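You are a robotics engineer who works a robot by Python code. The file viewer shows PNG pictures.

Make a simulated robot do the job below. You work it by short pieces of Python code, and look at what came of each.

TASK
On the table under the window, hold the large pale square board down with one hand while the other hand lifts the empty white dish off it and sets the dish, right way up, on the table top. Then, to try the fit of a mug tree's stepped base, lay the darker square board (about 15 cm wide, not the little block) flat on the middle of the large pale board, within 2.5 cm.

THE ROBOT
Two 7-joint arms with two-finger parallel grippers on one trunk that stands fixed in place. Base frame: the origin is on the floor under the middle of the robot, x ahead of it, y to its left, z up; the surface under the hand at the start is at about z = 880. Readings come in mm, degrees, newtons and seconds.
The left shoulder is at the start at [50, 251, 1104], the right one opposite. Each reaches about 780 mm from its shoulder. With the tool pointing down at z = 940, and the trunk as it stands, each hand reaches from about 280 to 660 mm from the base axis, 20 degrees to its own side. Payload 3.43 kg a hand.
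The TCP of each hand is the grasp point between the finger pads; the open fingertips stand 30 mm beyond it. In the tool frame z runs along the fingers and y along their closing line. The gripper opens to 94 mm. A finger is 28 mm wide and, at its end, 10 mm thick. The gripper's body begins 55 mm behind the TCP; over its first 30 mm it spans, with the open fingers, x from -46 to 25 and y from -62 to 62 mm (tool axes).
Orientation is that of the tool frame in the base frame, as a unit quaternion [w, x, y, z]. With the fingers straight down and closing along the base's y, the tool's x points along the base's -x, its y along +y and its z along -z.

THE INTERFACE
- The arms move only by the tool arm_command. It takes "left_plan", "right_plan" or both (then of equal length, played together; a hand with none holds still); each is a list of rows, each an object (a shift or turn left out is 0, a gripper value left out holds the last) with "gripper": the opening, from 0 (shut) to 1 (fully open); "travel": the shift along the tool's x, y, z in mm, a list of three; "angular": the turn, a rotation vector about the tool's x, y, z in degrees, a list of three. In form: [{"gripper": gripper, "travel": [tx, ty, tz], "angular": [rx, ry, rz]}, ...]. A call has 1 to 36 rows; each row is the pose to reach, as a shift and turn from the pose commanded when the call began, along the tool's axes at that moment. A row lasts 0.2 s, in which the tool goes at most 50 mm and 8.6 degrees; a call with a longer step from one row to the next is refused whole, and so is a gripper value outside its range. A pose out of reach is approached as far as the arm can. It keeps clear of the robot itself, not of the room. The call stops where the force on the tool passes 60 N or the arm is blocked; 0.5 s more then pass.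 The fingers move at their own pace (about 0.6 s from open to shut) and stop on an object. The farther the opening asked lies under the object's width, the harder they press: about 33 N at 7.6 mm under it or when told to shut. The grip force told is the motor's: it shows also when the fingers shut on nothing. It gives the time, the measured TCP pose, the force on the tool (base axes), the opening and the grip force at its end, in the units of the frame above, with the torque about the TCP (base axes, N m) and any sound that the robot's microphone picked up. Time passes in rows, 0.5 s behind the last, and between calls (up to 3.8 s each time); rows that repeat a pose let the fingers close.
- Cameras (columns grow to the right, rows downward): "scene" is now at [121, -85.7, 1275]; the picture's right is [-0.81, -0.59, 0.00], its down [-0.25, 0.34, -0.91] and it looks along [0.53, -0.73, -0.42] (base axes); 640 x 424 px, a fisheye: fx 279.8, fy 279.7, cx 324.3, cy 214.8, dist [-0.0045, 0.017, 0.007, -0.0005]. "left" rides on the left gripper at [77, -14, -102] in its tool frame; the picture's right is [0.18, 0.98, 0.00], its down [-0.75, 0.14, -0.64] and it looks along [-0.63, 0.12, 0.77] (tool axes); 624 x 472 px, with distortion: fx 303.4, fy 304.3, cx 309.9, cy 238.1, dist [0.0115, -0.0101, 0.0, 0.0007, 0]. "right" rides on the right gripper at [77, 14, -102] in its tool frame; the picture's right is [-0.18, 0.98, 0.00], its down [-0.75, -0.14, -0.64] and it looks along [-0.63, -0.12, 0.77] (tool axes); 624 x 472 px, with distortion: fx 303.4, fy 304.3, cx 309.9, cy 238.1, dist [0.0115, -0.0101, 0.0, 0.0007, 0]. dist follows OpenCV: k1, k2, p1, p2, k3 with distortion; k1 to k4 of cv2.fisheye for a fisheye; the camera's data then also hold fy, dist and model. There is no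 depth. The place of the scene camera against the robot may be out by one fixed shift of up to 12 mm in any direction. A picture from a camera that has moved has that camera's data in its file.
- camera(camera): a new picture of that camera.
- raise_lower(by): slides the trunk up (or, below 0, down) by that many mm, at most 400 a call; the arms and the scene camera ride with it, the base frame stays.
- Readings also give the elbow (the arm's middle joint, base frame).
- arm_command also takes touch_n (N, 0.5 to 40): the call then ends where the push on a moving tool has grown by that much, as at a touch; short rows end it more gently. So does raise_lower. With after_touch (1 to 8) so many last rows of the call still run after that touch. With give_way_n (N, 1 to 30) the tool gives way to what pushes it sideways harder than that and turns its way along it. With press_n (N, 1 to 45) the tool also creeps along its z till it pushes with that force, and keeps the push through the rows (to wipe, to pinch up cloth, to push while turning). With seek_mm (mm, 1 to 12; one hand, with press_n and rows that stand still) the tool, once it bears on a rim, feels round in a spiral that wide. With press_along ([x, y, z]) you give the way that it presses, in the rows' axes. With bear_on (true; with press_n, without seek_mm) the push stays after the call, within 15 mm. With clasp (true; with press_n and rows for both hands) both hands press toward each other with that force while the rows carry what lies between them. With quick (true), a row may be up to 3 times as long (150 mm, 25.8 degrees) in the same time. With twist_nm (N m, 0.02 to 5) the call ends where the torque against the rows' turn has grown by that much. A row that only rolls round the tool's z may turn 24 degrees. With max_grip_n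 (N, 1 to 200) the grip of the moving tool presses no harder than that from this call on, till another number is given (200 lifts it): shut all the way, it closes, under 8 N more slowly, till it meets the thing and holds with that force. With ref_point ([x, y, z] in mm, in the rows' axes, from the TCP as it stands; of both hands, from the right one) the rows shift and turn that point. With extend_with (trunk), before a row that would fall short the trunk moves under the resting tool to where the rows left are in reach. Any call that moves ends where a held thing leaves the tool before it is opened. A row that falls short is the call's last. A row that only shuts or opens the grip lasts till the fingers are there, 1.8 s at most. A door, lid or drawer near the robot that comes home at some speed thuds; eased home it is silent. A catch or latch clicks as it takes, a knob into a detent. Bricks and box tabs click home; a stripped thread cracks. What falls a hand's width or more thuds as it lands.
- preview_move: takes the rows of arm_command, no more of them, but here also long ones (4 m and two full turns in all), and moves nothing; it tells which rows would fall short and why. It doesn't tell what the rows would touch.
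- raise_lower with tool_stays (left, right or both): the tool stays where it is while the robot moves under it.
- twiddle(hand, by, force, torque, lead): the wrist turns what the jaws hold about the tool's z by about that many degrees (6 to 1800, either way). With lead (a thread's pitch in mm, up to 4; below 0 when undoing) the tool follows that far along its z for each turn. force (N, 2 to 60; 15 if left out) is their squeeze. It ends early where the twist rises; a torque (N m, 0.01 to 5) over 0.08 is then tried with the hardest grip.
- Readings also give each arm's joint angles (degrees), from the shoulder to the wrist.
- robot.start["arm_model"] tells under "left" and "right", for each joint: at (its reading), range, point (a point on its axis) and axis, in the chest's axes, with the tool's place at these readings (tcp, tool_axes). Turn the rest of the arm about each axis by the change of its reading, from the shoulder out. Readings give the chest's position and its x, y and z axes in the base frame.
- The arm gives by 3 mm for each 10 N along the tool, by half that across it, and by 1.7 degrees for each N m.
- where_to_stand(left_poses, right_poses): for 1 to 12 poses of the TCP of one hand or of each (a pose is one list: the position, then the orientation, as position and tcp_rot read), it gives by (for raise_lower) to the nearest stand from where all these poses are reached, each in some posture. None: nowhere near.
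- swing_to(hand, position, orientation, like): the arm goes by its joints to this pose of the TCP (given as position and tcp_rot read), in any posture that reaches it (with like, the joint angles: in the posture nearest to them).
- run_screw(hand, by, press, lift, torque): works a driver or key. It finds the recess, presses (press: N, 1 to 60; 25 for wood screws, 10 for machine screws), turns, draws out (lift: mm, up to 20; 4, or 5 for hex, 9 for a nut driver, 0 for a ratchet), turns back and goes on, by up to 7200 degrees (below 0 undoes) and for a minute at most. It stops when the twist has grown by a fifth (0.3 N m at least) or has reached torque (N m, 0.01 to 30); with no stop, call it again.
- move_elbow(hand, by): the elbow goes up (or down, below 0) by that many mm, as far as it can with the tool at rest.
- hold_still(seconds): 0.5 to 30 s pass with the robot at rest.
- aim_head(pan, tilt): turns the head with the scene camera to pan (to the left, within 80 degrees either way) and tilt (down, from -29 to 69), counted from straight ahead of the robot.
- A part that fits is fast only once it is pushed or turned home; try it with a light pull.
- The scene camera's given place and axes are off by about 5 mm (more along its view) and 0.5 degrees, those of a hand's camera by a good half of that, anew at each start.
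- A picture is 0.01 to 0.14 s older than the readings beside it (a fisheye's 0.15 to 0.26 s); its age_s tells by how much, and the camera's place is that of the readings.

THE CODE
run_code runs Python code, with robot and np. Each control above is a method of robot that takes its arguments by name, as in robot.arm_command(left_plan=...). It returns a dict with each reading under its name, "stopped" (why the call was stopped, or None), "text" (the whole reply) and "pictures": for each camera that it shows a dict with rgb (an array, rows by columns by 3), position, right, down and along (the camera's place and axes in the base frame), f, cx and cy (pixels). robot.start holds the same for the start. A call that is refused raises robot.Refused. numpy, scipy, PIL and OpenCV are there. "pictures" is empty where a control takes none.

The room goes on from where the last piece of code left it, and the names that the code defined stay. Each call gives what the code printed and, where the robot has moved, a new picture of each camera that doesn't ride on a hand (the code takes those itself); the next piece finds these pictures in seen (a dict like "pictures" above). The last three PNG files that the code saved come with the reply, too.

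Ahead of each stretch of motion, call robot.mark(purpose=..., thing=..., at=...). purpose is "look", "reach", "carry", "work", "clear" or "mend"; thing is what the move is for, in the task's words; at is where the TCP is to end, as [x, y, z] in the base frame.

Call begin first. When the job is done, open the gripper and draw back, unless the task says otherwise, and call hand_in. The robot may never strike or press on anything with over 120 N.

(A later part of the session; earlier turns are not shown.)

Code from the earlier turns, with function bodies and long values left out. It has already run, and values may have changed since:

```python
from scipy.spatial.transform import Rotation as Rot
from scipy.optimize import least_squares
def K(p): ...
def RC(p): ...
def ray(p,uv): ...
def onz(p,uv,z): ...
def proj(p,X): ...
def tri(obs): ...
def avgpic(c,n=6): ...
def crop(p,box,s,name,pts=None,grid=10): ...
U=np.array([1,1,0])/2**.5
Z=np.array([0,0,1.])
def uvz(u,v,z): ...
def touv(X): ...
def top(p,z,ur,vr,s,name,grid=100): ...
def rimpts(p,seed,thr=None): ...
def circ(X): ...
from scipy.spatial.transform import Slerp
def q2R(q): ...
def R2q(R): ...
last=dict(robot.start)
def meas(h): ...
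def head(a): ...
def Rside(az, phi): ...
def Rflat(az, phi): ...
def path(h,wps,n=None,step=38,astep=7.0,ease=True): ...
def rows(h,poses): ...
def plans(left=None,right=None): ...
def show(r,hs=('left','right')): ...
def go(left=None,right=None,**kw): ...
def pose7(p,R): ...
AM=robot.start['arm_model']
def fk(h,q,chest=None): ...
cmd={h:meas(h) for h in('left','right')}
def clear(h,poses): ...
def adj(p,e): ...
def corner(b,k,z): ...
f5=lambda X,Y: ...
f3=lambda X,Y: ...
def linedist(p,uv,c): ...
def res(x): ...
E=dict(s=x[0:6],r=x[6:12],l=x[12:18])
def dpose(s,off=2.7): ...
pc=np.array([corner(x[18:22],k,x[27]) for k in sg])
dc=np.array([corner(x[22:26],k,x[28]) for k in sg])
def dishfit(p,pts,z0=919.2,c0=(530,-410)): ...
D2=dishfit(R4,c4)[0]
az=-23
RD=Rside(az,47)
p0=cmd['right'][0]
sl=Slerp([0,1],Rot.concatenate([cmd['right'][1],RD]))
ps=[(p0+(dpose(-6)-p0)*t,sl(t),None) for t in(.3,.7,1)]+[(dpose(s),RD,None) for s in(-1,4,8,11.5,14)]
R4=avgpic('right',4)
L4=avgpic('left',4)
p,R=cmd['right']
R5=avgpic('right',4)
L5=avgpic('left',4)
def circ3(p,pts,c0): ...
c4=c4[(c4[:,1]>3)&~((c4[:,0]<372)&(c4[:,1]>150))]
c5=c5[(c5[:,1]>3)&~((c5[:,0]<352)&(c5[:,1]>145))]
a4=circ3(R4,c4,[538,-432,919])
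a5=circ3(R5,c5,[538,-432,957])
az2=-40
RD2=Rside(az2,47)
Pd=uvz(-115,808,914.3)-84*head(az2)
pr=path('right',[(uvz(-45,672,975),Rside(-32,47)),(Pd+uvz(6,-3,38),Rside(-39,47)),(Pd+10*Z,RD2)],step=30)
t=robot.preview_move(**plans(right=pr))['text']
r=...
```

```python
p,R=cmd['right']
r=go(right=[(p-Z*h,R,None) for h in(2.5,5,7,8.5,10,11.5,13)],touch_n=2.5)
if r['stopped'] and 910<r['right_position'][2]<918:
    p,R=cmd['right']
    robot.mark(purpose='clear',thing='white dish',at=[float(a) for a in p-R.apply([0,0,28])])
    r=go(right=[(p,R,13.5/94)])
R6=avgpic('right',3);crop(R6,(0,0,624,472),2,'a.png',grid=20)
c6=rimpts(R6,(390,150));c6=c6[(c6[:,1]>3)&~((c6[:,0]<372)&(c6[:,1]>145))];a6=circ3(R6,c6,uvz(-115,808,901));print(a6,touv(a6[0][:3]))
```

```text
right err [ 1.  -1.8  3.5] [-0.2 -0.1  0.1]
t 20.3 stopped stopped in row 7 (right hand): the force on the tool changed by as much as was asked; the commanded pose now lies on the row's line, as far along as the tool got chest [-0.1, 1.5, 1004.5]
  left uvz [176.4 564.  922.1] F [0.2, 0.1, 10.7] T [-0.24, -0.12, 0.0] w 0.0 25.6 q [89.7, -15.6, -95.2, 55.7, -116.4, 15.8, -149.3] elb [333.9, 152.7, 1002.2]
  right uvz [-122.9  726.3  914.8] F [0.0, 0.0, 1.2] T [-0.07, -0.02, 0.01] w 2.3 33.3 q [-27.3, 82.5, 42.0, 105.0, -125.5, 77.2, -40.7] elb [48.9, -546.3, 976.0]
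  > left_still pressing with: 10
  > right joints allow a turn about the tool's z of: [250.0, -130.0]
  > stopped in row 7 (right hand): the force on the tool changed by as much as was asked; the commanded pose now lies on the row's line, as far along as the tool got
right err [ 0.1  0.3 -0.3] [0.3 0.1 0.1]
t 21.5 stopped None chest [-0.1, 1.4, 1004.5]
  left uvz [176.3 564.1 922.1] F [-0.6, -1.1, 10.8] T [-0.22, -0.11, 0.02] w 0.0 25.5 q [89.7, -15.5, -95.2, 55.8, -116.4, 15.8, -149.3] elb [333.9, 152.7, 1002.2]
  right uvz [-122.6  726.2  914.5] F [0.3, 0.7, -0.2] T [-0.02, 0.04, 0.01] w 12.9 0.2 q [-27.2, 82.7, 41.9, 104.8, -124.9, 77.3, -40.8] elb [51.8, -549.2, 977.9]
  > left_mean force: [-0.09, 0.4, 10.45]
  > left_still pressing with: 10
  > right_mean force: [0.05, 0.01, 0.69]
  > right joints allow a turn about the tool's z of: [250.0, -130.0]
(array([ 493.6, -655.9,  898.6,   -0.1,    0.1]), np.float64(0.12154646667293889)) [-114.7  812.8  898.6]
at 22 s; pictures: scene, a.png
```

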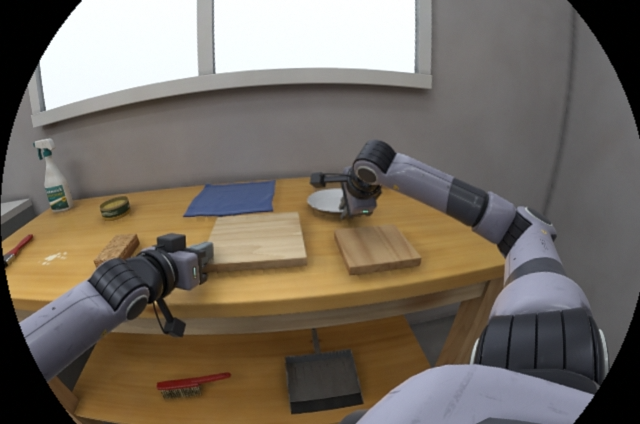

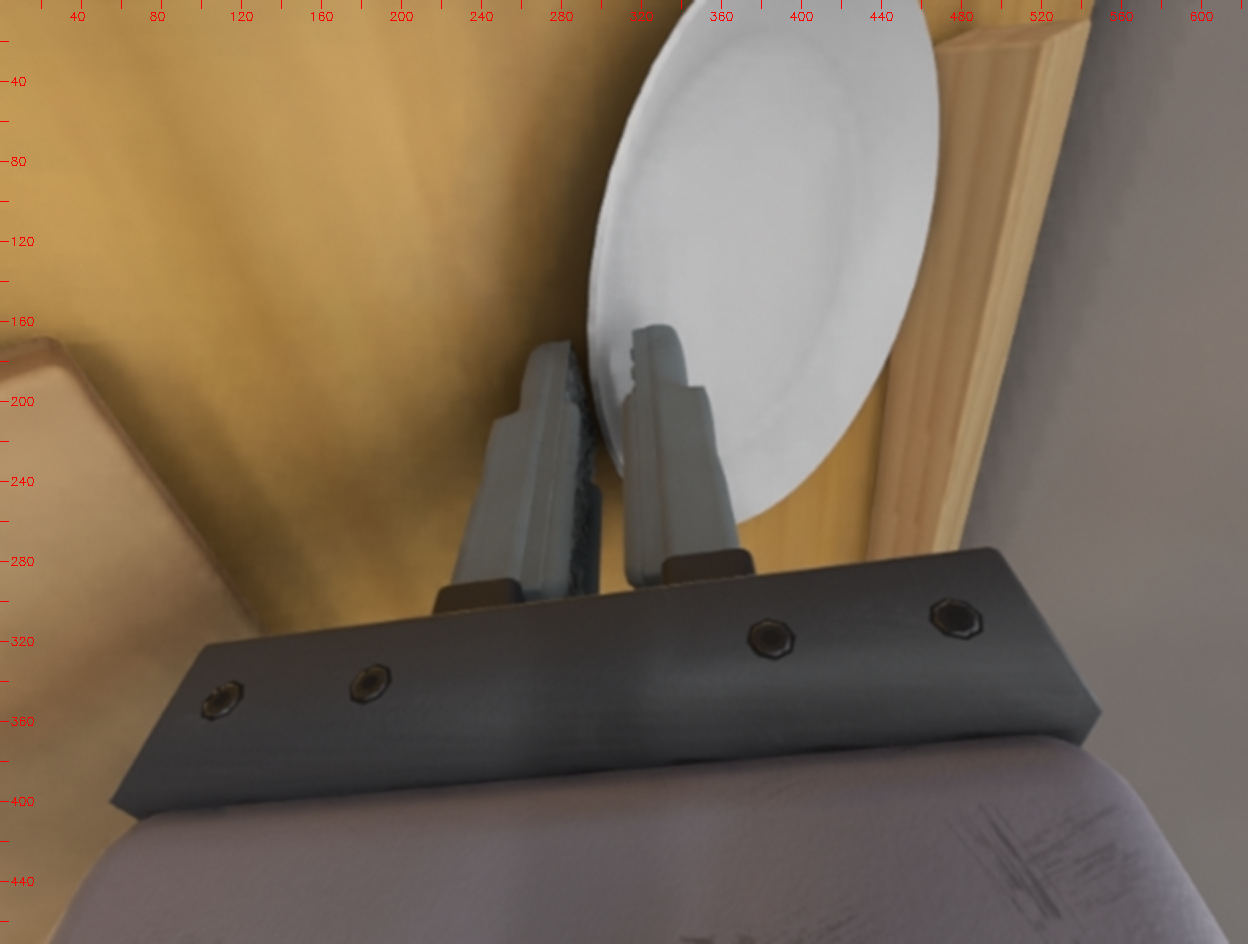

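```python
def ik_all(h,p,R,chest,n=40,seed=0):
    rng=np.random.default_rng(seed);lo,hi=np.array(AM[h]['range']).T;out=[]
    def f(q):
        a,b,_=fk(h,q,chest);return np.r_[a-p,(b*R.inv()).as_rotvec()*200]
    for i in range(n):
        s=least_squares(f,rng.uniform(lo,hi),bounds=(lo,hi),max_nfev=40)
        if s.cost<.5: out.append(s.x)
    return out
for cz in(1150,1204):
  for az in(-45,-30):
    print('chest',cz,'az',az)
    o=ik_all('right',uvz(-143,473,889)-62*head(az),Rside(az,0),[0,0,cz],n=16)
    for q in sorted(o,key=lambda q:q[1]): print('  ',q,'elbow',fk('right',q,[0,0,cz])[2][3])
```

```text
chest 1150 az -45
   [ -61.8  -21.6   12.   135.  -130.5  -27.4 -135.2] elbow [-186.2 -145.6 1001.4]
   [-49.5  51.5 -32.  135.   96.4 101.6  21.6] elbow [ -86.  -477.5 1011.4]
   [ -36.8   60.1  -47.5  135.   -78.8 -112.9 -156.6] elbow [ -35.8 -501.8 1012.9]
   [ -33.6   61.4  -51.2  135.   -77.8 -115.  -156.1] elbow [ -26.  -505.1 1013.2]
   [135.6 124.2 141.5 135.   98.5 107.   22.3] elbow [ -63.1 -490.1 1011.9]
chest 1150 az -30
   [-35.5  75.4 -59.7 133.1  98.8 111.7  37.8] elbow [   4.9 -534.7 1069.4]
   [-32.7  75.8 -62.8 133.2  99.2 112.6  38. ] elbow [   8.9 -535.3 1069.1]
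   [ -24.5   76.6  -71.7  133.1  -79.8 -114.7 -141.6] elbow [  19.4 -536.2 1067.8]
   [-23.8  76.6 -72.5 133.2 100.3 114.9  38.4] elbow [  20.2 -536.3 1067.7]
   [ -23.9   76.7  -72.4  133.1  -79.7 -114.8 -141.5] elbow [  20.2 -536.3 1067.9]
chest 1204 az -45
   [ -56.   -21.4   14.6  122.9 -140.8  -31.5 -124.1] elbow [-170.3 -147.1 1031.8]
   [-35.5  52.9 -46.7 122.9 101.  107.5  29.1] elbow [ -49.7 -479.8 1040.4]
   [ -27.1   56.7  -57.2  122.9  -75.2 -113.7 -149.4] elbow [ -21.1 -490.7 1041.1]
   [ -26.8   56.8  -57.4  122.9  -75.1 -113.8 -149.3] elbow [ -20.4 -490.9 1041.1]
   [-26.1  56.9 -58.2 122.7 105.  114.3  30.8] elbow [ -18.5 -491.1 1040.6]
   [-26.2  57.  -58.2 122.9 105.1 114.3  30.8] elbow [ -18.4 -491.5 1041.1]
   [134.3 135.2 147.  122.9  95.   96.7  27.6] elbow [ -94.8 -453.1 1039. ]
chest 1204 az -30
   [ -63.2   -6.7   16.5  121.3 -148.3  -32.  -105.4] elbow [-205.6 -221.8 1053.1]
   [-30.7  67.3 -61.8 121.3  99.5 107.6  41.5] elbow [  -8.8 -518.9 1086.5]
   [-20.8  68.8 -73.4 121.3 101.9 111.7  42.3] elbow [  10.8 -521.7 1084.8]
   [ -17.6   69.1  -77.   121.3  -77.3 -112.8 -137.4] elbow [  16.6 -522.3 1084.2]
   [ -15.4   69.4  -79.7  121.3  -76.8 -113.6 -137.1] elbow [  20.7 -522.7 1084.1]
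   [127.2 122.  146.2 121.3  91.7  93.6  40.1] elbow [ -73.3 -497.5 1089.6]
at 22 s; pictures: none, as the robot has not moved
```

```python
cmd['left']=meas('left')
p,R=cmd['right'];pL,RL_=cmd['left']
pr=[(p-R.apply([0,0,s]),R,None) for s in(4,13,24)]
Rm=Rside(-45,66);pm=uvz(-141,672,952);sl=Slerp([0,1],Rot.concatenate([R,Rm]));p1=pr[-1][0]
pr+=[(p1+(pm-p1)*t+Z*6*np.sin(np.pi*t),sl(t),0 if t>.3 else None) for t in(.25,.52,.76,.92,1)]
pl=path('left',[(pL+uvz(1,-4,18),RL_),(uvz(225,440,975),Rflat(-52,28))],n=8)
pl=[(a,b,None) for a,b,c in pl]
clear('right',pr);clear('left',pl)
t=robot.preview_move(**plans(pl,pr))['text'];print(t)
if 'every row' in t:
    robot.mark(purpose='clear',thing='white dish and large pale square board',at=[float(a) for a in pm])
    r=go(pl,pr)
    robot.mark(purpose='reach',thing='darker square board',at=[float(a) for a in uvz(-143,676,915)])
    r=robot.raise_lower(by=200,tool_stays='right');last.update(r);show(r)
    cmd={h:meas(h) for h in('left','right')}
    R7=avgpic('right',3);S7=avgpic('scene',4)
    crop(R7,(0,0,624,472),2,'a.png',proj(adj(R7,E['r']),np.r_[pc,dc][[2,6,7]]),grid=20);crop(S7,(180,200,460,380),4,'b.png',proj(adj(S7,E['s']),np.r_[pc,dc]))
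```

```text
tcp [-123.1  723.6  917.7] tipz 884 body [-105.5  638.9  915.4] cam [ -51.5  657.5 1001.5] g None
tcp [-123.7  717.5  924.3] tipz 891 body [-106.1  632.7  921.9] cam [ -52.1  651.3 1008.1] g None
tcp [-124.3  710.   932.3] tipz 899 body [-106.7  625.3  929.9] cam [ -52.7  643.8 1016.1] g None
tcp [-128.5  700.5  941.5] tipz 908 body [-179.9  621.   946. ] cam [ -55.2  643.1 1030.2] g None
tcp [-133.   690.2  948.5] tipz 918 body [-182.5  610.3  960.5] cam [ -58.2  642.9 1041.8] g 0
tcp [-137.   681.1  951.4] tipz 920 body [-184.7  601.3  969.9] cam [ -61.   643.  1047.8] g 0
tcp [-139.7  675.   951.9] tipz 921 body [-186.2  595.7  974.8] cam [ -63.   643.2 1050.1] g 0
tcp [-141.  672.  952.] tipz 921 body [-187.  593.  977.] cam [ -64.   643.3 1050.9] g 0
tcp [176.7 562.2 933.8] tipz 911 body [136.7 485.7 927.1] cam [201.4 443.  892.3] g None
tcp [178.4 556.3 945.2] tipz 922 body [255.5 517.4 939.3] cam [201.3 436.2 905.3] g None
tcp [182.5 544.5 954.9] tipz 931 body [258.3 502.9 950.7] cam [201.5 422.6 918.8] g None
tcp [188.9 527.9 963. ] tipz 939 body [263.2 483.6 960.5] cam [203.9 404.4 930.6] g None
tcp [197.6 506.4 969.1] tipz 944 body [270.3 459.5 968.5] cam [208.5 381.5 940.5] g None
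tcp [208.4 479.9 973.1] tipz 947 body [279.5 430.6 974.4] cam [215.2 354.  948.3] g None
tcp [218.7 455.3 974.8] tipz 949 body [288.4 404.  977.6] cam [222.  328.6 953. ] g None
tcp [225. 440. 975.] tipz 949 body [170.8 372.6 978.7] cam [226.5 313.  954.9] g None
every row is in reach
left err [-1.3  0.8 -3.9] [0.8 0.1 0.2]
right err [ 2.7 -0.1 -1.1] [0.1 0.5 0.1]
t 23.5 stopped None chest [-0.0, -1.1, 1005.1]
  left uvz [224.6 438.5 971.1] F [0.0, 0.1, -0.2] T [0.0, -0.03, 0.02] w 0.0 26.1 q [100.1, 6.8, -89.7, 96.1, -127.9, 46.5, -122.5] elb [343.5, 267.7, 1056.2]
  right uvz [-139.2  674.   950.9] F [0.2, -0.2, 0.0] T [0.0, -0.01, -0.04] w 0.0 25.1 q [-22.0, 87.7, 47.3, 101.1, -106.8, 100.7, -40.9] elb [64.3, -547.6, 1000.7]
  > left joints allow a turn about the tool's z of: [130.0, -200.0]
  > right joints allow a turn about the tool's z of: [210.0, -130.0]
t 27.0 stopped None chest [1.1, 0.7, 1205.7]
  left uvz [ 224.6  439.4 1170.2] F [-0.5, -0.5, -0.1] T [0.01, -0.02, 0.01] w 0.0 25.9 q [99.6, 6.7, -89.3, 96.0, -128.0, 46.8, -123.0] elb [349.6, 266.9, 1254.3]
  right uvz [-141.6  672.5  949.2] F [0.5, -0.9, -0.2] T [0.02, 0.01, 0.01] w 0.0 24.4 q [-33.1, 78.1, 26.2, 103.9, -121.4, 71.9, -32.7] elb [36.3, -541.5, 1150.3]
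at 27 s; pictures: scene, a.png, b.png
```

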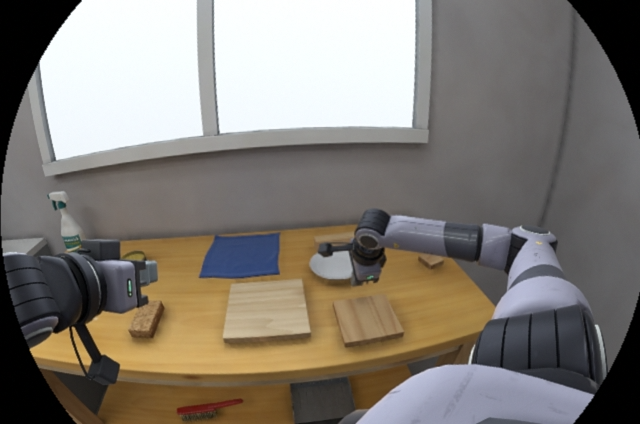

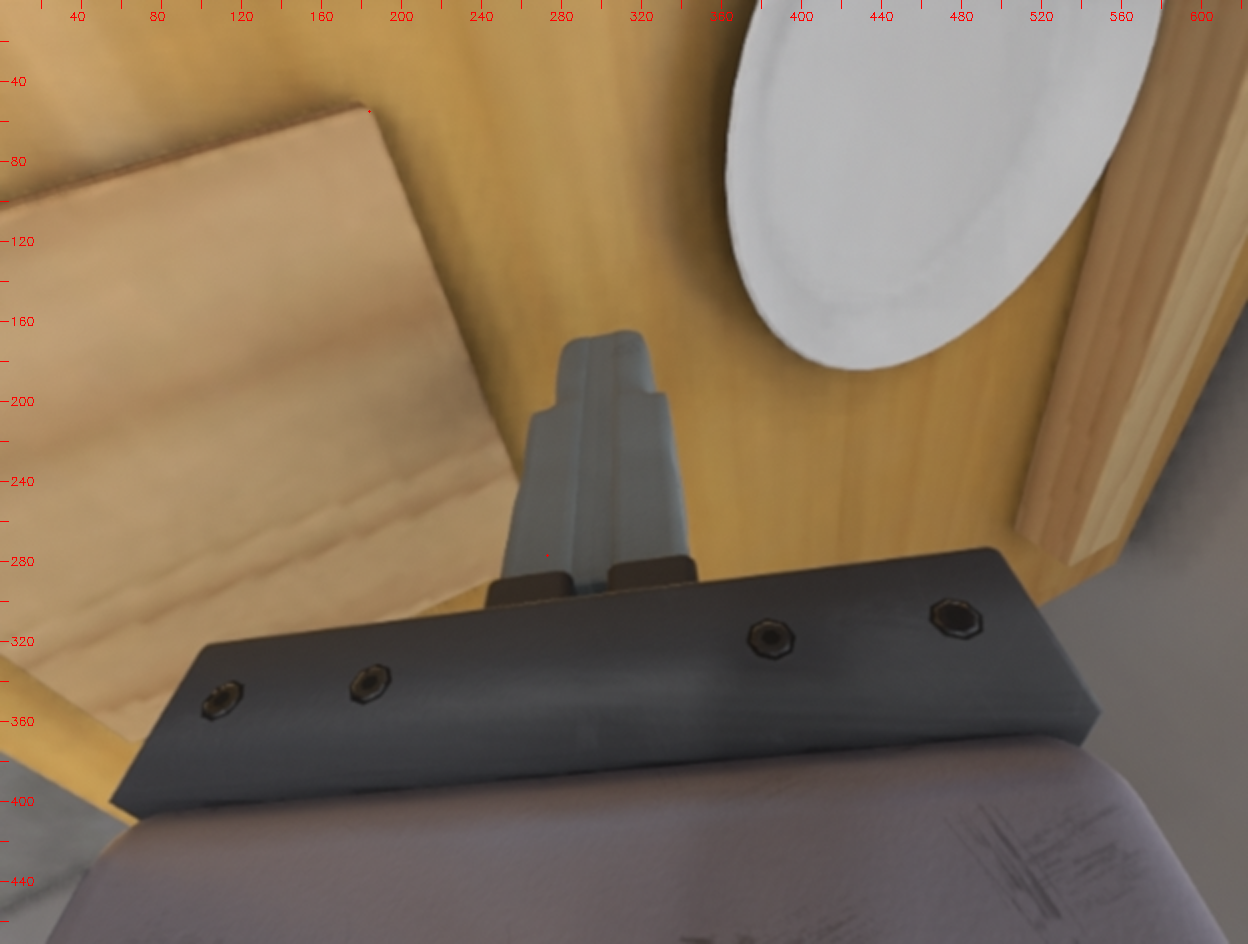

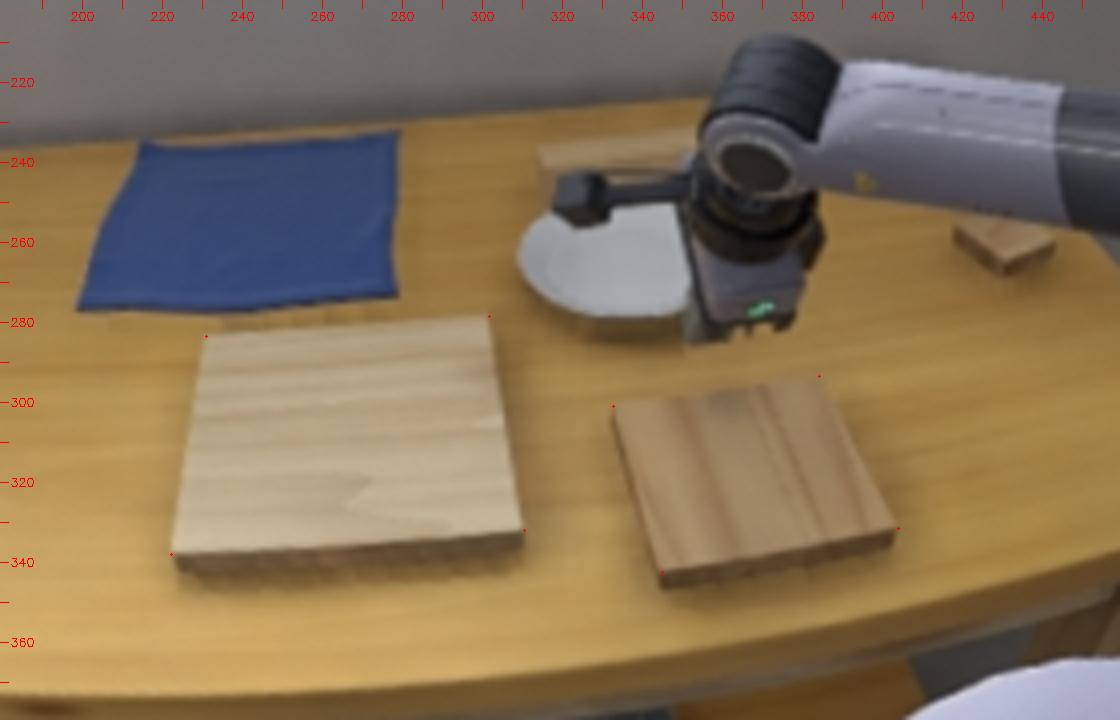

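```python
def pv(seq): return robot.preview_move(**plans(right=[(p,R,None) for p,R in seq]))['text']
Rp=Rside(-45,84)
base=[(uvz(-143,673,916),Rp),(uvz(-143,591,916),Rp),(uvz(-143,596,950),Rside(-42,76))]
def wr(u,v,z,az,ph): R=Rside(az,ph);return (uvz(u,v,z)+R.apply([0,0,190]),R)
def pinch(az,ne=450,d=22,uc=-143):
    a=np.radians(az+45);e=uvz(uc-67*np.tan(a),ne,889);return e+(d-30)*head(az)
for az in(-45,-30,-15,0):
    P_=pinch(az);R=Rside(az,0);pre=P_-38*head(az)
    print(az,'direct:',pv(base+[(pre+uvz(0,30,70),Rside(az,25)),(pre,R),(P_,R)]))
    for a2 in(0,15,30):
        print('   via',a2,pv(base+[wr(-200,400,1030,a2,25),wr(-230,270,935,(a2+az)/2+5,6),(pre,R),(P_,R)]))
```

```text
-45 direct: right hand would fall short: row 4, 5, 6 (row 4: joint 4 at its end (1 is at the shoulder); short by 89.0 mm and 29.0 degrees; another posture of the arm reaches the last pose; with extend_with the robot looks for a place from which the rows are in reach)
   via 0 right hand would fall short: row 6 (row 6: the arm would meet the robot's body; short by 28.0 mm and 19.0 degrees; another posture of the arm reaches the last pose; with extend_with the robot looks for a place from which the rows are in reach)
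   via 15 right hand would fall short: row 5, 6, 7 (row 5: the arm would meet the robot's body; short by 31.0 mm and 10.0 degrees; another posture of the arm reaches the last pose; with extend_with the robot looks for a place from which the rows are in reach)
   via 30 right hand would fall short: row 5, 6, 7 (row 5: the arm would meet the robot's body; short by 29.0 mm and 14.0 degrees; another posture of the arm reaches the last pose; with extend_with the robot looks for a place from which the rows are in reach)
-30 direct: right hand would fall short: row 4, 5, 6 (row 4: joint 4 at its end (1 is at the shoulder); short by 86.0 mm and 27.0 degrees; another posture of the arm reaches the last pose; with extend_with the robot looks for a place from which the rows are in reach)
   via 0 right hand would fall short: row 5, 6 (row 5: joint 1, 5 at its end (1 is at the shoulder); short by 13.0 mm and 2.0 degrees; another posture of the arm reaches the last pose; with extend_with the robot looks for a place from which the rows are in reach)
   via 15 right hand would fall short: row 5, 6, 7 (row 5: the arm would meet the robot's body; short by 33.0 mm and 9.0 degrees; another posture of the arm reaches the last pose; with extend_with the robot looks for a place from which the rows are in reach)
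   via 30 right hand would fall short: row 5, 6, 7 (row 5: joint 7 at its end (1 is at the shoulder); short by 30.0 mm and 12.0 degrees; another posture of the arm reaches the last pose; with extend_with the robot looks for a place from which the rows are in reach)
-15 direct: right hand would fall short: row 4, 5, 6 (row 4: joint 4 at its end (1 is at the shoulder); short by 65.0 mm and 21.0 degrees; another posture of the arm reaches the last pose; with extend_with the robot looks for a place from which the rows are in reach)
   via 0 right hand would fall short: row 5, 6 (row 5: joint 1, 5 at its end (1 is at the shoulder); short by 41.0 mm and 6.0 degrees; another posture of the arm reaches the last pose; with extend_with the robot looks for a place from which the rows are in reach)
   via 15 right hand would fall short: row 5, 6, 7 (row 5: joint 7 at its end (1 is at the shoulder); short by 36.0 mm and 7.0 degrees; another posture of the arm reaches the last pose; with extend_with the robot looks for a place from which the rows are in reach)
   via 30 right hand would fall short: row 5, 6, 7 (row 5: the arm would meet the robot's body; short by 34.0 mm and 11.0 degrees; another posture of the arm reaches the last pose; with extend_with the robot looks for a place from which the rows are in reach)
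0 direct: right hand would fall short: row 5, 6 (row 5: the arm would meet the robot's body; short by 50.0 mm and 17.0 degrees; another posture of the arm reaches the last pose; with extend_with the robot looks for a place from which the rows are in reach)
   via 0 right hand would fall short: row 5, 6, 7 (row 5: joint 1, 5 at its end (1 is at the shoulder); short by 68.0 mm and 10.0 degrees; another posture of the arm reaches the last pose; with extend_with the robot looks for a place from which the rows are in reach)
   via 15 right hand would fall short: row 5, 6, 7 (row 5: joint 7 at its end (1 is at the shoulder); short by 43.0 mm and 7.0 degrees; another posture of the arm reaches the last pose; with extend_with the robot looks for a place from which the rows are in reach)
   via 30 right hand would fall short: row 5, 6, 7 (row 5: joint 7 at its end (1 is at the shoulder); short by 43.0 mm and 10.0 degrees; another posture of the arm reaches the last pose; with extend_with the robot looks for a place from which the rows are in reach)
at 27 s; pictures: scene
```

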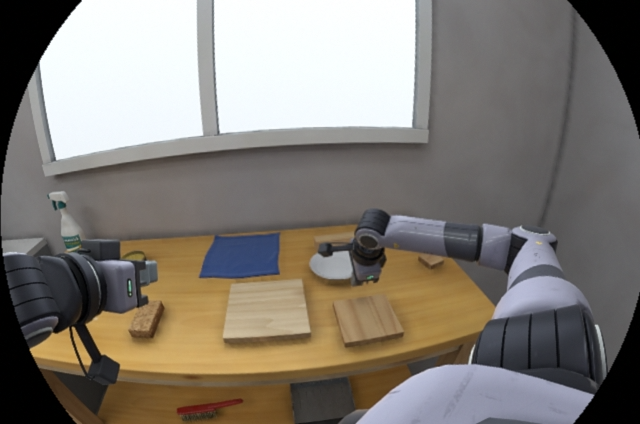

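```python
lo,hi=np.array(AM['right']['range']).T
def ik(p,R,q0,chest=None,w=.02):
    def f(q):
        a,b,_=fk('right',q,chest);return np.r_[a-p,(b*R.inv()).as_rotvec()*200,w*(q-q0)]
    s=least_squares(f,np.clip(q0,lo+2.1,hi-2.1),bounds=(lo+2,hi-2));return s.x,np.linalg.norm(s.fun[:6])
FL=Rot.from_rotvec([0,0,180],degrees=True)
q=np.array(last['right_joint angles'])
for p,R in base[:2]+[(uvz(-143,585,975),Rside(-40,70))]: q,e=ik(p,R,q);print(q,e)
qa=q
def sweep(qa,qb,n=12):
    for t in np.linspace(0,1,n):
        p,R,pts=fk('right',qa+(qb-qa)*t);z=R.apply(Z)
        print('%.2f'%t,'tip',touv(p+30*z),'cam',touv(p+R.apply([77,14,-102])),'wrist',touv(pts[5]),'az %.0f pitch %.0f'%(np.degrees(np.arctan2(z[1],z[0])),-np.degrees(np.arcsin(z[2]))))
for nm,F,q0 in(('B1',Rot.identity(),[-42,50,-40,123,100,100,28]),('B2',Rot.identity(),[-42,50,-40,123,-80,-100,-150]),('B3',FL,[-42,50,-40,123,-80,-100,28])):
    az=-45;P_=pinch(az);R=Rside(az,0)*F
    qb,e=ik(P_-45*head(az),R,np.array(q0,float));print(nm,qb,e);sweep(qa,qb)
    q=qb
    for p,R in((P_,R),(P_+uvz(20,10,55),Rside(az,4)*F),(P_+uvz(130,80,75),Rside(az,10)*F),(uvz(87,590,950),Rside(az,16)*F),(uvz(87,600,945),Rside(az,45)*F),(uvz(87,560,960),Rside(az,45)*F)):
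        q,e=ik(p,R,q);print('   ',q,round(e,1),fk('right',q)[2][3])
```

```text
[-50.2  96.9  26.   87.3 -88.8  61.9 -42.5] 0.01817126383442739
[ -52.4   78.4   38.6  109.2 -106.8   75.7  -31.8] 0.009851754320260279
[ -53.3   68.    51.6  123.7 -119.4   82.8  -33.8] 0.004593882456828327
B1 [-41.9  47.5 -40.8 122.5  95.6 103.2  28.1] 0.0009117684444817926
0.00 tip [-142.1  595.2  946.8] cam [ -68.2  556.6 1075.6] wrist [-148.7  520.3 1153.6] az -40 pitch 70
0.09 tip [-120.   490.9  897.6] cam [ -61.3  519.5 1036.4] wrist [-148.9  511.6 1114.7] az 81 pitch 81
0.18 tip [-99.  386.8 893.7] cam [ -55.5  479.8 1007.8] wrist [-149.2  497.8 1076.9] az 111 pitch 56
0.27 tip [-80.7 302.6 929. ] cam [-50.6 440.5 989.3] wrist [-149.2  479.2 1041. ] az 114 pitch 31
0.36 tip [-66.8 252.6 989.3] cam [-46.6 404.5 979.8] wrist [-148.9  455.9 1007.6] az 113 pitch 5
0.45 tip [ -58.8  243.1 1055.2] cam [-43.6 374.3 977.1] wrist [-148.2  428.5  977.4] az 109 pitch -21
0.55 tip [ -57.5  270.6 1106.9] cam [-41.9 351.8 977.7] wrist [-147.2  397.2  951. ] az 100 pitch -45
0.64 tip [ -63.2  322.9 1128.7] cam [-41.8 337.3 977.4] wrist [-146.   362.9  928.8] az 71 pitch -65
0.73 tip [ -75.2  382.2 1112.3] cam [-43.8 328.8 971.9] wrist [-144.7  325.9  911.3] az 6 pitch -66
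0.82 tip [ -92.9  429.  1059.1] cam [-48.2 322.6 957.9] wrist [-143.6  287.1  898.8] az -25 pitch -47
0.91 tip [-115.6  447.1  979.1] cam [-55.4 313.2 934.4] wrist [-142.9  247.2  891.3] az -37 pitch -24
1.00 tip [-143.  427.  889.] cam [-66. 295. 903.] wrist [-143.   207.   889.1] az -45 pitch 0
    [-39.9  52.  -35.7 122.  103.1  99.6  29.9] 0.0 [ -60.  -477.8 1047.7]
    [-40.8  57.9 -31.4 136.6 110.8 101.3  20. ] 0.0 [ -45.2 -497.  1068.2]
    [-10.2  45.7 -31.2 132.4 130.5  94.5  -3.9] 0.0 [  29.7 -456.2  990.8]
    [ 12.4  32.1 -32.8 111.7 141.2  88.3 -13.3] 0.0 [ 122.7 -399.4  957.4]
    [ 15.7  15.   -7.5 111.5 162.   95.8 -43.9] 0.0 [ 148.2 -324.8  933.6]
    [ 13.7  13.2 -10.7 119.2 158.6 102.4 -43.7] 0.0 [ 138.9 -314.7  927.9]
B2 [ -41.9   47.6  -40.8  122.5  -84.4 -103.2 -151.9] 0.0009831142199142513
0.00 tip [-142.1  595.2  946.8] cam [ -68.2  556.6 1075.6] wrist [-148.7  520.3 1153.6] az -40 pitch 70
0.09 tip [-88.  577.1 913.7] cam [ -49.6  525.3 1052.9] wrist [-148.9  511.6 1114.7] az -2 pitch 66
0.18 tip [-38.2 553.9 895.4] cam [ -38.6  493.4 1036.4] wrist [-149.1  497.9 1076.9] az 18 pitch 56
0.27 tip [  3.  531.4 890.9] cam [ -33.8  463.1 1023.3] wrist [-149.2  479.3 1041. ] az 26 pitch 43
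0.36 tip [ 32.  513.9 896.5] cam [ -32.9  435.4 1011.3] wrist [-148.9  456.  1007.6] az 27 pitch 30
0.45 tip [ 46.4 503.3 907.1] cam [-33.8 410.2 998.9] wrist [-148.2  428.6  977.4] az 24 pitch 19
0.55 tip [ 45.1 498.7 916.9] cam [-35.1 387.4 985.7] wrist [-147.2  397.4  950.9] az 17 pitch 9
0.64 tip [ 28.4 496.9 921.9] cam [-36.3 366.9 971.5] wrist [-146.   363.   928.7] az 7 pitch 2
0.73 tip [ -1.9 493.2 919.7] cam [-38.2 348.6 956.2] wrist [-144.7  326.   911.2] az -5 pitch -2
0.82 tip [-43.  482.5 911.1] cam [-42.5 331.7 939.6] wrist [-143.6  287.2  898.6] az -18 pitch -3
0.91 tip [-91.4 461.  899.2] cam [-51.2 314.6 921.6] wrist [-142.9  247.3  891.2] az -31 pitch -2
1.00 tip [-143.  427.  889.] cam [-66. 295. 903.] wrist [-143.  207.  889.] az -45 pitch 0
    [ -39.9   52.1  -35.8  122.   -76.8  -99.6 -150.1] 0.0 [ -59.7 -477.9 1047.7]
    [ -40.8   58.   -31.5  136.6  -69.2 -101.3 -160. ] 0.0 [ -44.9 -497.2 1068.2]
    [  11.1   59.2  -57.3  132.3  -39.  -107.9 -170. ] 0.0 [  93.7 -497.4 1044. ]
    [  38.6   48.7  -68.9  111.7  -19.2 -101.3 -170. ] 0.0 [ 188.  -461.8 1045.8]
    [  57.7   56.4  -75.3  111.5   24.8  -92.4 -170. ] 0.0 [ 206.7 -487.5 1113.2]
    [  57.9   55.4  -75.3  119.2   25.1 -100.4 -166.5] 0.0 [ 210.5 -484.3 1111.5]
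B3 [ -41.9   47.5  -40.8  122.5  -84.4 -103.1   28.1] 0.0009080098122015362
0.00 tip [-142.1  595.2  946.8] cam [ -68.2  556.6 1075.6] wrist [-148.7  520.3 1153.6] az -40 pitch 70
0.09 tip [-88.  577.1 913.7] cam [ -51.   546.5 1059.5] wrist [-149.   511.6 1114.7] az -2 pitch 66
0.18 tip [-38.2 553.9 895.4] cam [ -41.6  535.9 1047.8] wrist [-149.2  497.9 1076.9] az 18 pitch 56
0.27 tip [  2.9 531.4 890.9] cam [ -41.2  526.1 1037.8] wrist [-149.2  479.3 1041. ] az 26 pitch 43
0.36 tip [ 31.9 513.9 896.5] cam [ -49.9  517.  1026.3] wrist [-148.9  456.1 1007.6] az 27 pitch 30
0.45 tip [ 46.3 503.3 907. ] cam [ -66.6  506.6 1010.8] wrist [-148.3  428.6  977.4] az 24 pitch 19
0.55 tip [ 45.  498.7 916.9] cam [-89.7 492.3 990.2] wrist [-147.3  397.4  950.9] az 17 pitch 9
0.64 tip [ 28.3 496.9 921.8] cam [-116.7  471.1  965. ] wrist [-146.1  363.   928.7] az 7 pitch 2
0.73 tip [ -2.  493.2 919.7] cam [-145.2  440.8  937.4] wrist [-144.8  326.   911.2] az -5 pitch -2
0.82 tip [-43.1 482.5 911.1] cam [-172.9  400.6  910.9] wrist [-143.7  287.2  898.6] az -18 pitch -3
0.91 tip [-91.4 461.  899.2] cam [-198.2  351.3  889. ] wrist [-143.   247.3  891.2] az -31 pitch -2
1.00 tip [-143.  427.  889.] cam [-220.  295.  875.] wrist [-143.   207.   888.9] az -45 pitch 0
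    [-39.9  52.  -35.7 122.  -76.9 -99.6  29.9] 0.0 [ -59.9 -477.8 1047.7]
    [ -40.8   57.9  -31.4  136.6  -69.2 -101.2   20. ] 0.0 [ -45.1 -497.  1068.2]
    [-10.2  45.7 -31.2 132.3 -49.5 -94.5  -3.9] 0.0 [  29.8 -456.2  990.8]
    [ 12.4  32.1 -32.8 111.7 -38.8 -88.3 -13.3] 0.0 [ 122.8 -399.4  957.4]
    [ 19.4  29.3 -19.5 111.5  -6.1 -99.  -29. ] 0.0 [ 156.2 -390.2  964. ]
    [  18.2   27.8  -21.8  119.2   -8.7 -106.5  -28. ] 0.0 [ 152.1 -382.8  958.2]
at 27 s; pictures: none, as the robot has not moved
```

```python
robot.mark(purpose='reach',thing='darker square board',at=[float(a) for a in uvz(-143,675,916.5)])
r=go(right=[(a,b,None) for a,b,c in path('right',[(uvz(-143,675,916.5),Rp)],n=5)])
if not r['stopped'] and abs(r['right_contact_force'][2])<3:
    err=meas('right')[0]-cmd['right'][0];du=-float(err@U)
    robot.mark(purpose='work',thing='draw the darker square board to the table edge to grip it',at=[float(a) for a in uvz(-143,591,916.5)])
    r=go(right=[(a,b,None) for a,b,c in path('right',[(uvz(-143,591,916.5),Rp)],n=11)])
R8=avgpic('right',3);S8=avgpic('scene',4)
crop(R8,(0,0,624,472),2,'a.png',grid=20);top(adj(R8,E['r']),898,(-260,-20),(400,640),4,'b.png',grid=20)
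```

```text
right err [1.1 1.1 2.9] [ 0.1 -0.2 -0.4]
t 29.1 stopped None chest [1.1, 0.6, 1205.6]
  left uvz [ 225.6  438.9 1170.9] F [0.0, 0.8, 0.1] T [0.0, 0.04, 0.02] w 0.0 26.1 q [99.7, 6.7, -89.3, 96.0, -127.9, 46.8, -123.1] elb [349.6, 266.9, 1254.3]
  right uvz [-141.4  675.   919.4] F [-0.1, -0.7, 0.0] T [0.03, -0.01, 0.01] w 0.0 24.7 q [-42.1, 101.2, 13.9, 86.8, -83.7, 57.9, -42.8] elb [105.1, -539.3, 1239.9]
  > right joints allow a turn about the tool's z of: [270.0, -130.0]
right err [ 0.8 -0.3  2.7] [ 0.  -0.3 -0.4]
t 31.6 stopped None chest [1.2, 0.6, 1205.6]
  left uvz [ 225.6  438.9 1170.9] F [0.4, -0.3, -0.6] T [0.01, 0.04, 0.01] w 0.0 26.1 q [99.7, 6.7, -89.3, 96.0, -127.8, 46.8, -123.1] elb [349.6, 266.9, 1254.3]
  right uvz [-142.6  591.8  919.2] F [1.1, -1.0, 1.1] T [-0.01, -0.05, 0.02] w 0.0 25.1 q [-34.8, 71.9, 28.1, 109.4, -111.6, 83.9, -34.0] elb [18.8, -541.1, 1126.1]
  > right joints allow a turn about the tool's z of: [230.0, -140.0]
at 32 s; pictures: scene, a.png, b.png
```

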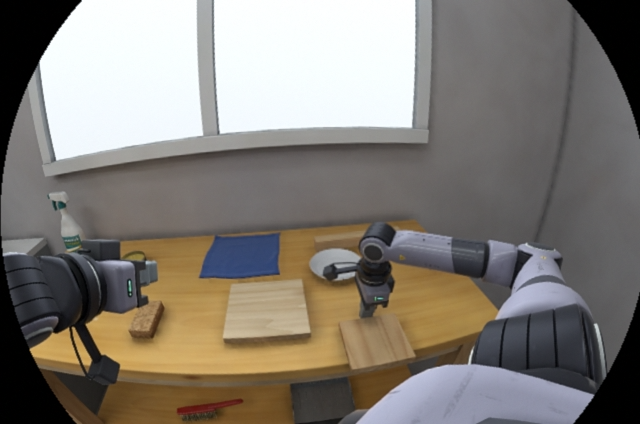

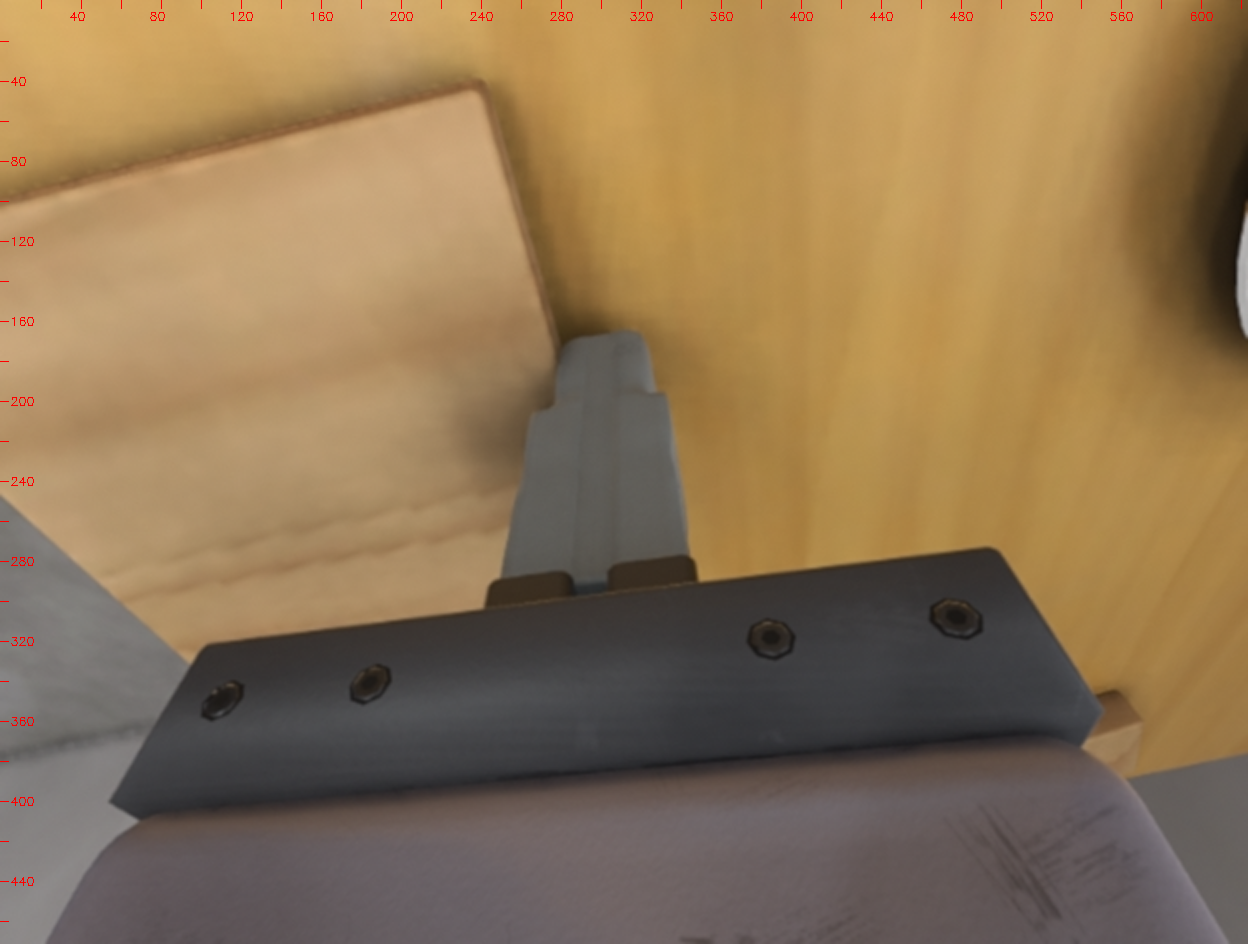

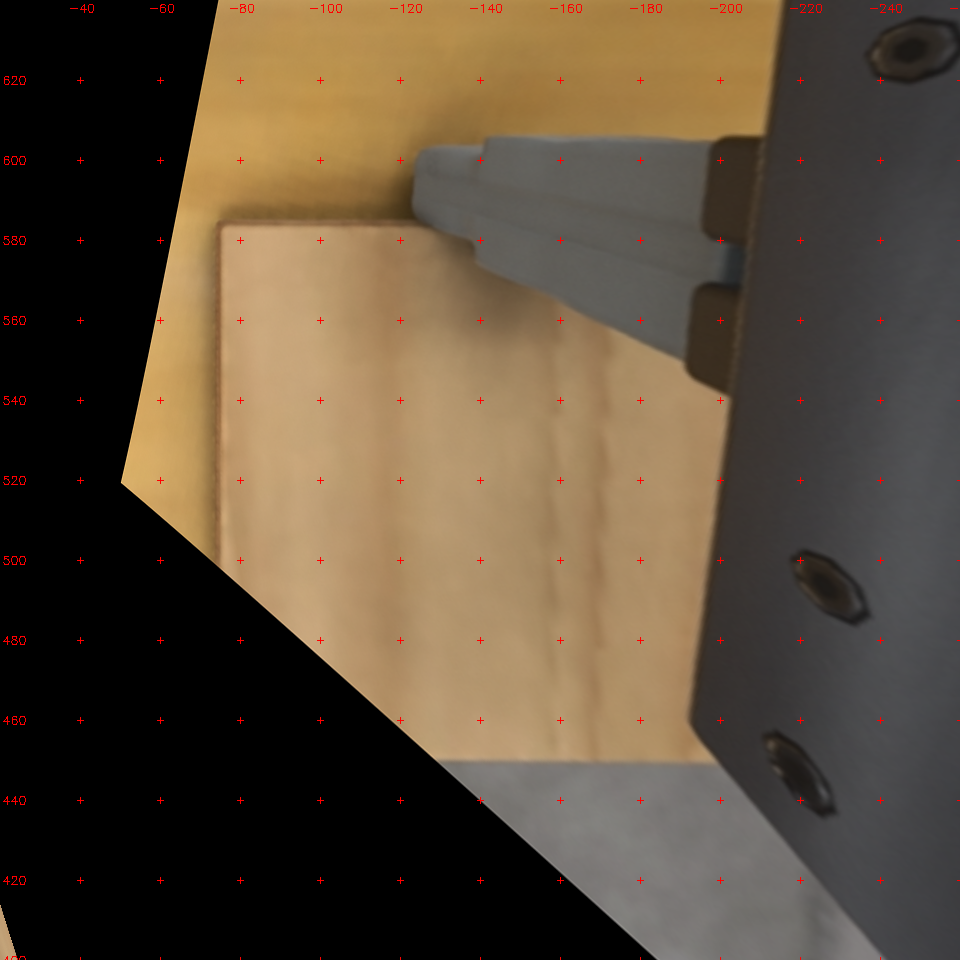

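```python
RG=Rside(-45,0)*FL
Pend=uvz(-142,392,908)
qb,e=ik(Pend,RG,np.array([-42,50,-40,123,-80,-100,28.]));print(qb,e)
Pa,Ra=wr(-155,490,1135,-5,48)
pr=path('right',[(uvz(-141,599,952),Rside(-42,79),0),(Pa,Ra,44/94)],step=35)
clear('right',pr);print(robot.preview_move(**plans(right=pr))['text'])
q=np.array(last['right_joint angles'])
for p,R,g in pr: q,e=ik(p,R,q)
print(q,fk('right',q)[2][3]);sweep(q,qb)
print(robot.where_to_stand(right_poses=[pose7(Pend,RG),pose7(uvz(-142,443,889),RG)])['text'])
```

```text
[ -43.6   48.7  -40.7  126.9  -85.6 -104.5   25.4] 0.0010600348707916099
tcp [-142.4  595.2  933.5] tipz 902 body [-189.9  527.1  979.3] cam [ -65.5  593.2 1036.5] g 0.0
tcp [-140.7  599.   953.5] tipz 922 body [-191.2  530.3  994.8] cam [ -64.5  587.5 1056.4] g 0.01
tcp [-136.9  599.   964. ] tipz 931 body [-194.3  532.2  999.2] cam [ -65.2  574.  1067.7] g 0.07
tcp [-131.4  598.7  972.9] tipz 939 body [-195.3  535.  1001.9] cam [ -65.2  560.6 1076.3] g 0.13
tcp [-124.1  598.1  980.2] tipz 944 body [-193.9  538.3 1003.1] cam [ -64.5  547.5 1082.3] g 0.2
tcp [-114.9  597.   985.9] tipz 948 body [-190.2  541.9 1002.8] cam [ -62.9  534.6 1085.6] g 0.26
tcp [-104.1  595.1  990. ] tipz 951 body [-184.2  545.7 1001.2] cam [ -60.5  521.8 1086.3] g 0.33
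tcp [-91.5 592.3 992.6] tipz 951 body [-175.8  549.4  998.3] cam [ -57.2  509.2 1084.5] g 0.39
tcp [-80.1 589.4 993.7] tipz 951 body [-167.3  552.1  995.2] cam [ -53.7  499.2 1081.4] g 0.44
tcp [-73.3 587.4 993.8] tipz 950 body [-161.8  553.5  993.2] cam [ -51.5  493.6 1079. ] g 0.47
every row is in reach
[ -40.7   55.    42.8  129.6 -125.9   63.7  -70.3] [ -41.7 -502.  1074.8]
0.00 tip [-60.4 602.8 971.5] cam [ -51.5  493.6 1079. ] wrist [-155.  490. 1135.] az -5 pitch 48
0.09 tip [ -6.9 576.9 960.1] cam [ -29.8  480.5 1077.3] wrist [-144.9  481.  1102. ] az 10 pitch 40
0.18 tip [ 35.2 548.5 958.6] cam [ -18.9  469.4 1078.5] wrist [-136.4  467.4 1069.8] az 20 pitch 30
0.27 tip [ 64.  523.1 964.7] cam [ -19.2  462.4 1078.4] wrist [-129.5  449.6 1039.2] az 24 pitch 20
0.36 tip [ 78.6 504.2 974.1] cam [ -29.6  458.9 1073.1] wrist [-124.5  427.8 1010.6] az 24 pitch 10
0.45 tip [ 79.2 493.  982.3] cam [ -48.3  456.6 1059.6] wrist [-121.2  402.3  984.7] az 21 pitch 1
0.55 tip [ 66.5 488.2 984.9] cam [ -73.   451.4 1037. ] wrist [-119.9  373.7  961.9] az 13 pitch -6
0.64 tip [ 41.9 486.1 979.5] cam [-101.6  439.2 1007. ] wrist [-120.6  342.4  942.7] az 3 pitch -10
0.73 tip [  6.7 482.3 965.9] cam [-132.   417.1  973.2] wrist [-123.1  308.9  927.5] az -8 pitch -10
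0.82 tip [-37.2 472.3 946.3] cam [-162.5  383.9  940.2] wrist [-127.6  274.   916.5] az -21 pitch -8
0.91 tip [-87.6 452.6 925.2] cam [-191.8  340.6  912.6] wrist [-133.9  238.1  909.9] az -33 pitch -4
1.00 tip [-142.  422.  908.] cam [-219.  290.  894.] wrist [-142.   202.   907.9] az -45 pitch 0
by: 0.0
at 32 s; pictures: scene
```

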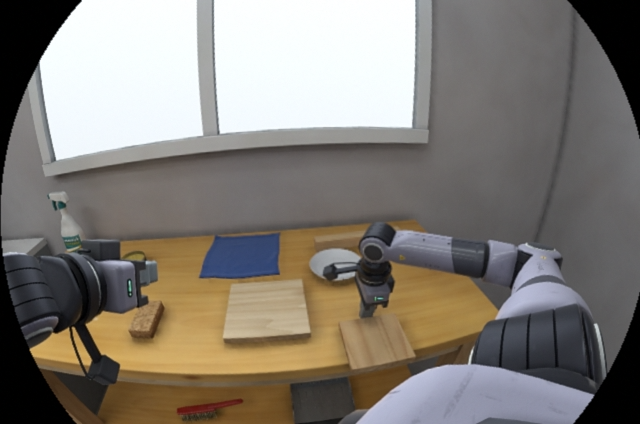

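```python
def boxd(X,lo_,hi_): return np.linalg.norm(np.maximum(np.maximum(np.array(lo_)-X,X-np.array(hi_)),0),axis=-1)
def gap(p,R,w):
    pts=[[a,b,c] for a in(-15,15) for b in(-w/2-15,w/2+15) for c in(30,0,-30)]+[[a,b,c] for a in(-46,25) for b in(-62,62) for c in(-55,-100)]+[[a,b,c] for a in(62,100) for b in(-5,33) for c in(-85,-125)]
    X=touv(p+R.apply(pts))
    return min(boxd(X,(-520,481,840),(900,1100,881)).min(),boxd(X,(-209,450,880),(-75,584,899)).min(),boxd(X,(-10,563,880),(184,757,899)).min())
def sweepgap(qa,qb,w): return np.array([gap(*fk('right',qa+(qb-qa)*t)[:2],w) for t in np.linspace(0,1,30)])
Pend=uvz(-142,385,928)
qb,e=ik(Pend,RG,np.array([-46,50,-38,123,-80,-100,28.]));print(qb,e,fk('right',qb)[2][3])
print(sweepgap(q,qb,40));w=robot.where_to_stand(right_poses=[pose7(Pend,RG)])['text'];print(w)
robot.mark(purpose='reach',thing='darker square board',at=[float(a) for a in uvz(-142,443,889)])
pr=path('right',[(uvz(-141,599,952),Rside(-42,79),0),(Pa,Ra,40/94)],step=35)
r=go(right=[(a,b,None if c<.15 else c) for a,b,c in pr])
qa=np.array(last['right_joint angles']);print(sweepgap(qa,qb,40));sweep(qa,qb)
R9=avgpic('right',3);top(adj(R9,E['r']),898,(-260,220),(400,800),2.5,'b.png',grid=50)
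```

```text
[ -47.    48.6  -39.1  131.3  -88.1 -104.4   22.6] 0.0017494699685098127 [ -89.3 -465.3 1053.5]
[49.8 42.5 44.2 33.2 35.  39.6 41.  48.4 47.7 55.2 67.2 67.7 56.5 46.2 36.9 29.  23.  24.3 33.6 45.6 43.2 32.6 26.8 30.5 32.  26.1 13.3 10.8 20.2
 35. ]
by: 0.0
right err [-0.6 -0.2  3.7] [ 0.2 -0.6 -0.3]
t 34.3 stopped None chest [1.2, 0.6, 1205.6]
  left uvz [ 225.6  439.  1170.9] F [0.7, -0.4, 0.1] T [0.0, 0.0, -0.03] w 0.0 25.5 q [99.7, 6.7, -89.3, 96.0, -127.8, 46.8, -123.1] elb [349.6, 266.9, 1254.3]
  right uvz [-73.9 587.1 997.5] F [0.2, -0.1, -0.7] T [0.01, 0.0, -0.05] w 40.7 0.1 q [-39.5, 54.6, 42.6, 129.8, -126.2, 64.3, -69.9] elb [-41.2, -504.3, 1069.7]
  > right joints allow a turn about the tool's z of: [300.0, -110.0]
[53.3 46.4 46.9 35.7 37.4 42.7 44.7 50.9 50.4 57.8 69.7 70.2 59.  48.8 39.6 31.9 25.9 26.3 34.6 46.1 43.6 33.6 27.2 30.4 32.7 26.4 14.  10.9 20.1
 35. ]
0.00 tip [-58.7 603.8 975.2] cam [ -50.   494.2 1082.2] wrist [-154.   489.6 1137.3] az -5 pitch 47
0.09 tip [ -4.6 576.1 964.2] cam [ -28.   478.6 1080.3] wrist [-143.3  479.1 1104.7] az 10 pitch 40
0.18 tip [ 38.1 545.2 963.3] cam [ -16.9  464.6 1081.8] wrist [-134.4  464.1 1073.2] az 20 pitch 30
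0.27 tip [ 67.2 516.7 970.6] cam [ -17.   454.8 1082.9] wrist [-127.6  445.  1043.4] az 25 pitch 19
0.36 tip [ 82.  494.9 981.9] cam [ -27.2  449.1 1079.5] wrist [-122.7  422.  1016. ] az 25 pitch 9
0.45 tip [ 82.6 481.4 992.7] cam [ -45.9  445.3 1068.4] wrist [-119.9  395.5  991.5] az 22 pitch -0
0.55 tip [ 69.8 475.3 998.3] cam [ -70.7  439.7 1048.6] wrist [-119.   366.1  970.4] az 15 pitch -7
0.64 tip [ 44.9 473.3 995.9] cam [ -99.6  428.2 1021.1] wrist [-120.2  334.2  953.1] az 5 pitch -11
0.73 tip [  9.2 470.5 984.7] cam [-130.5  407.2  989.4] wrist [-123.1  300.6  940. ] az -7 pitch -12
0.82 tip [-35.3 462.1 966.6] cam [-161.6  375.4  957.9] wrist [-127.9  265.7  931.4] az -20 pitch -9
0.91 tip [-86.6 444.3 945.8] cam [-191.4  333.1  931.5] wrist [-134.2  230.3  927.3] az -32 pitch -5
1.00 tip [-142.  415.  928.] cam [-219.  283.  914.] wrist [-142.   195.   927.9] az -45 pitch 0
at 34 s; pictures: scene, b.png
```

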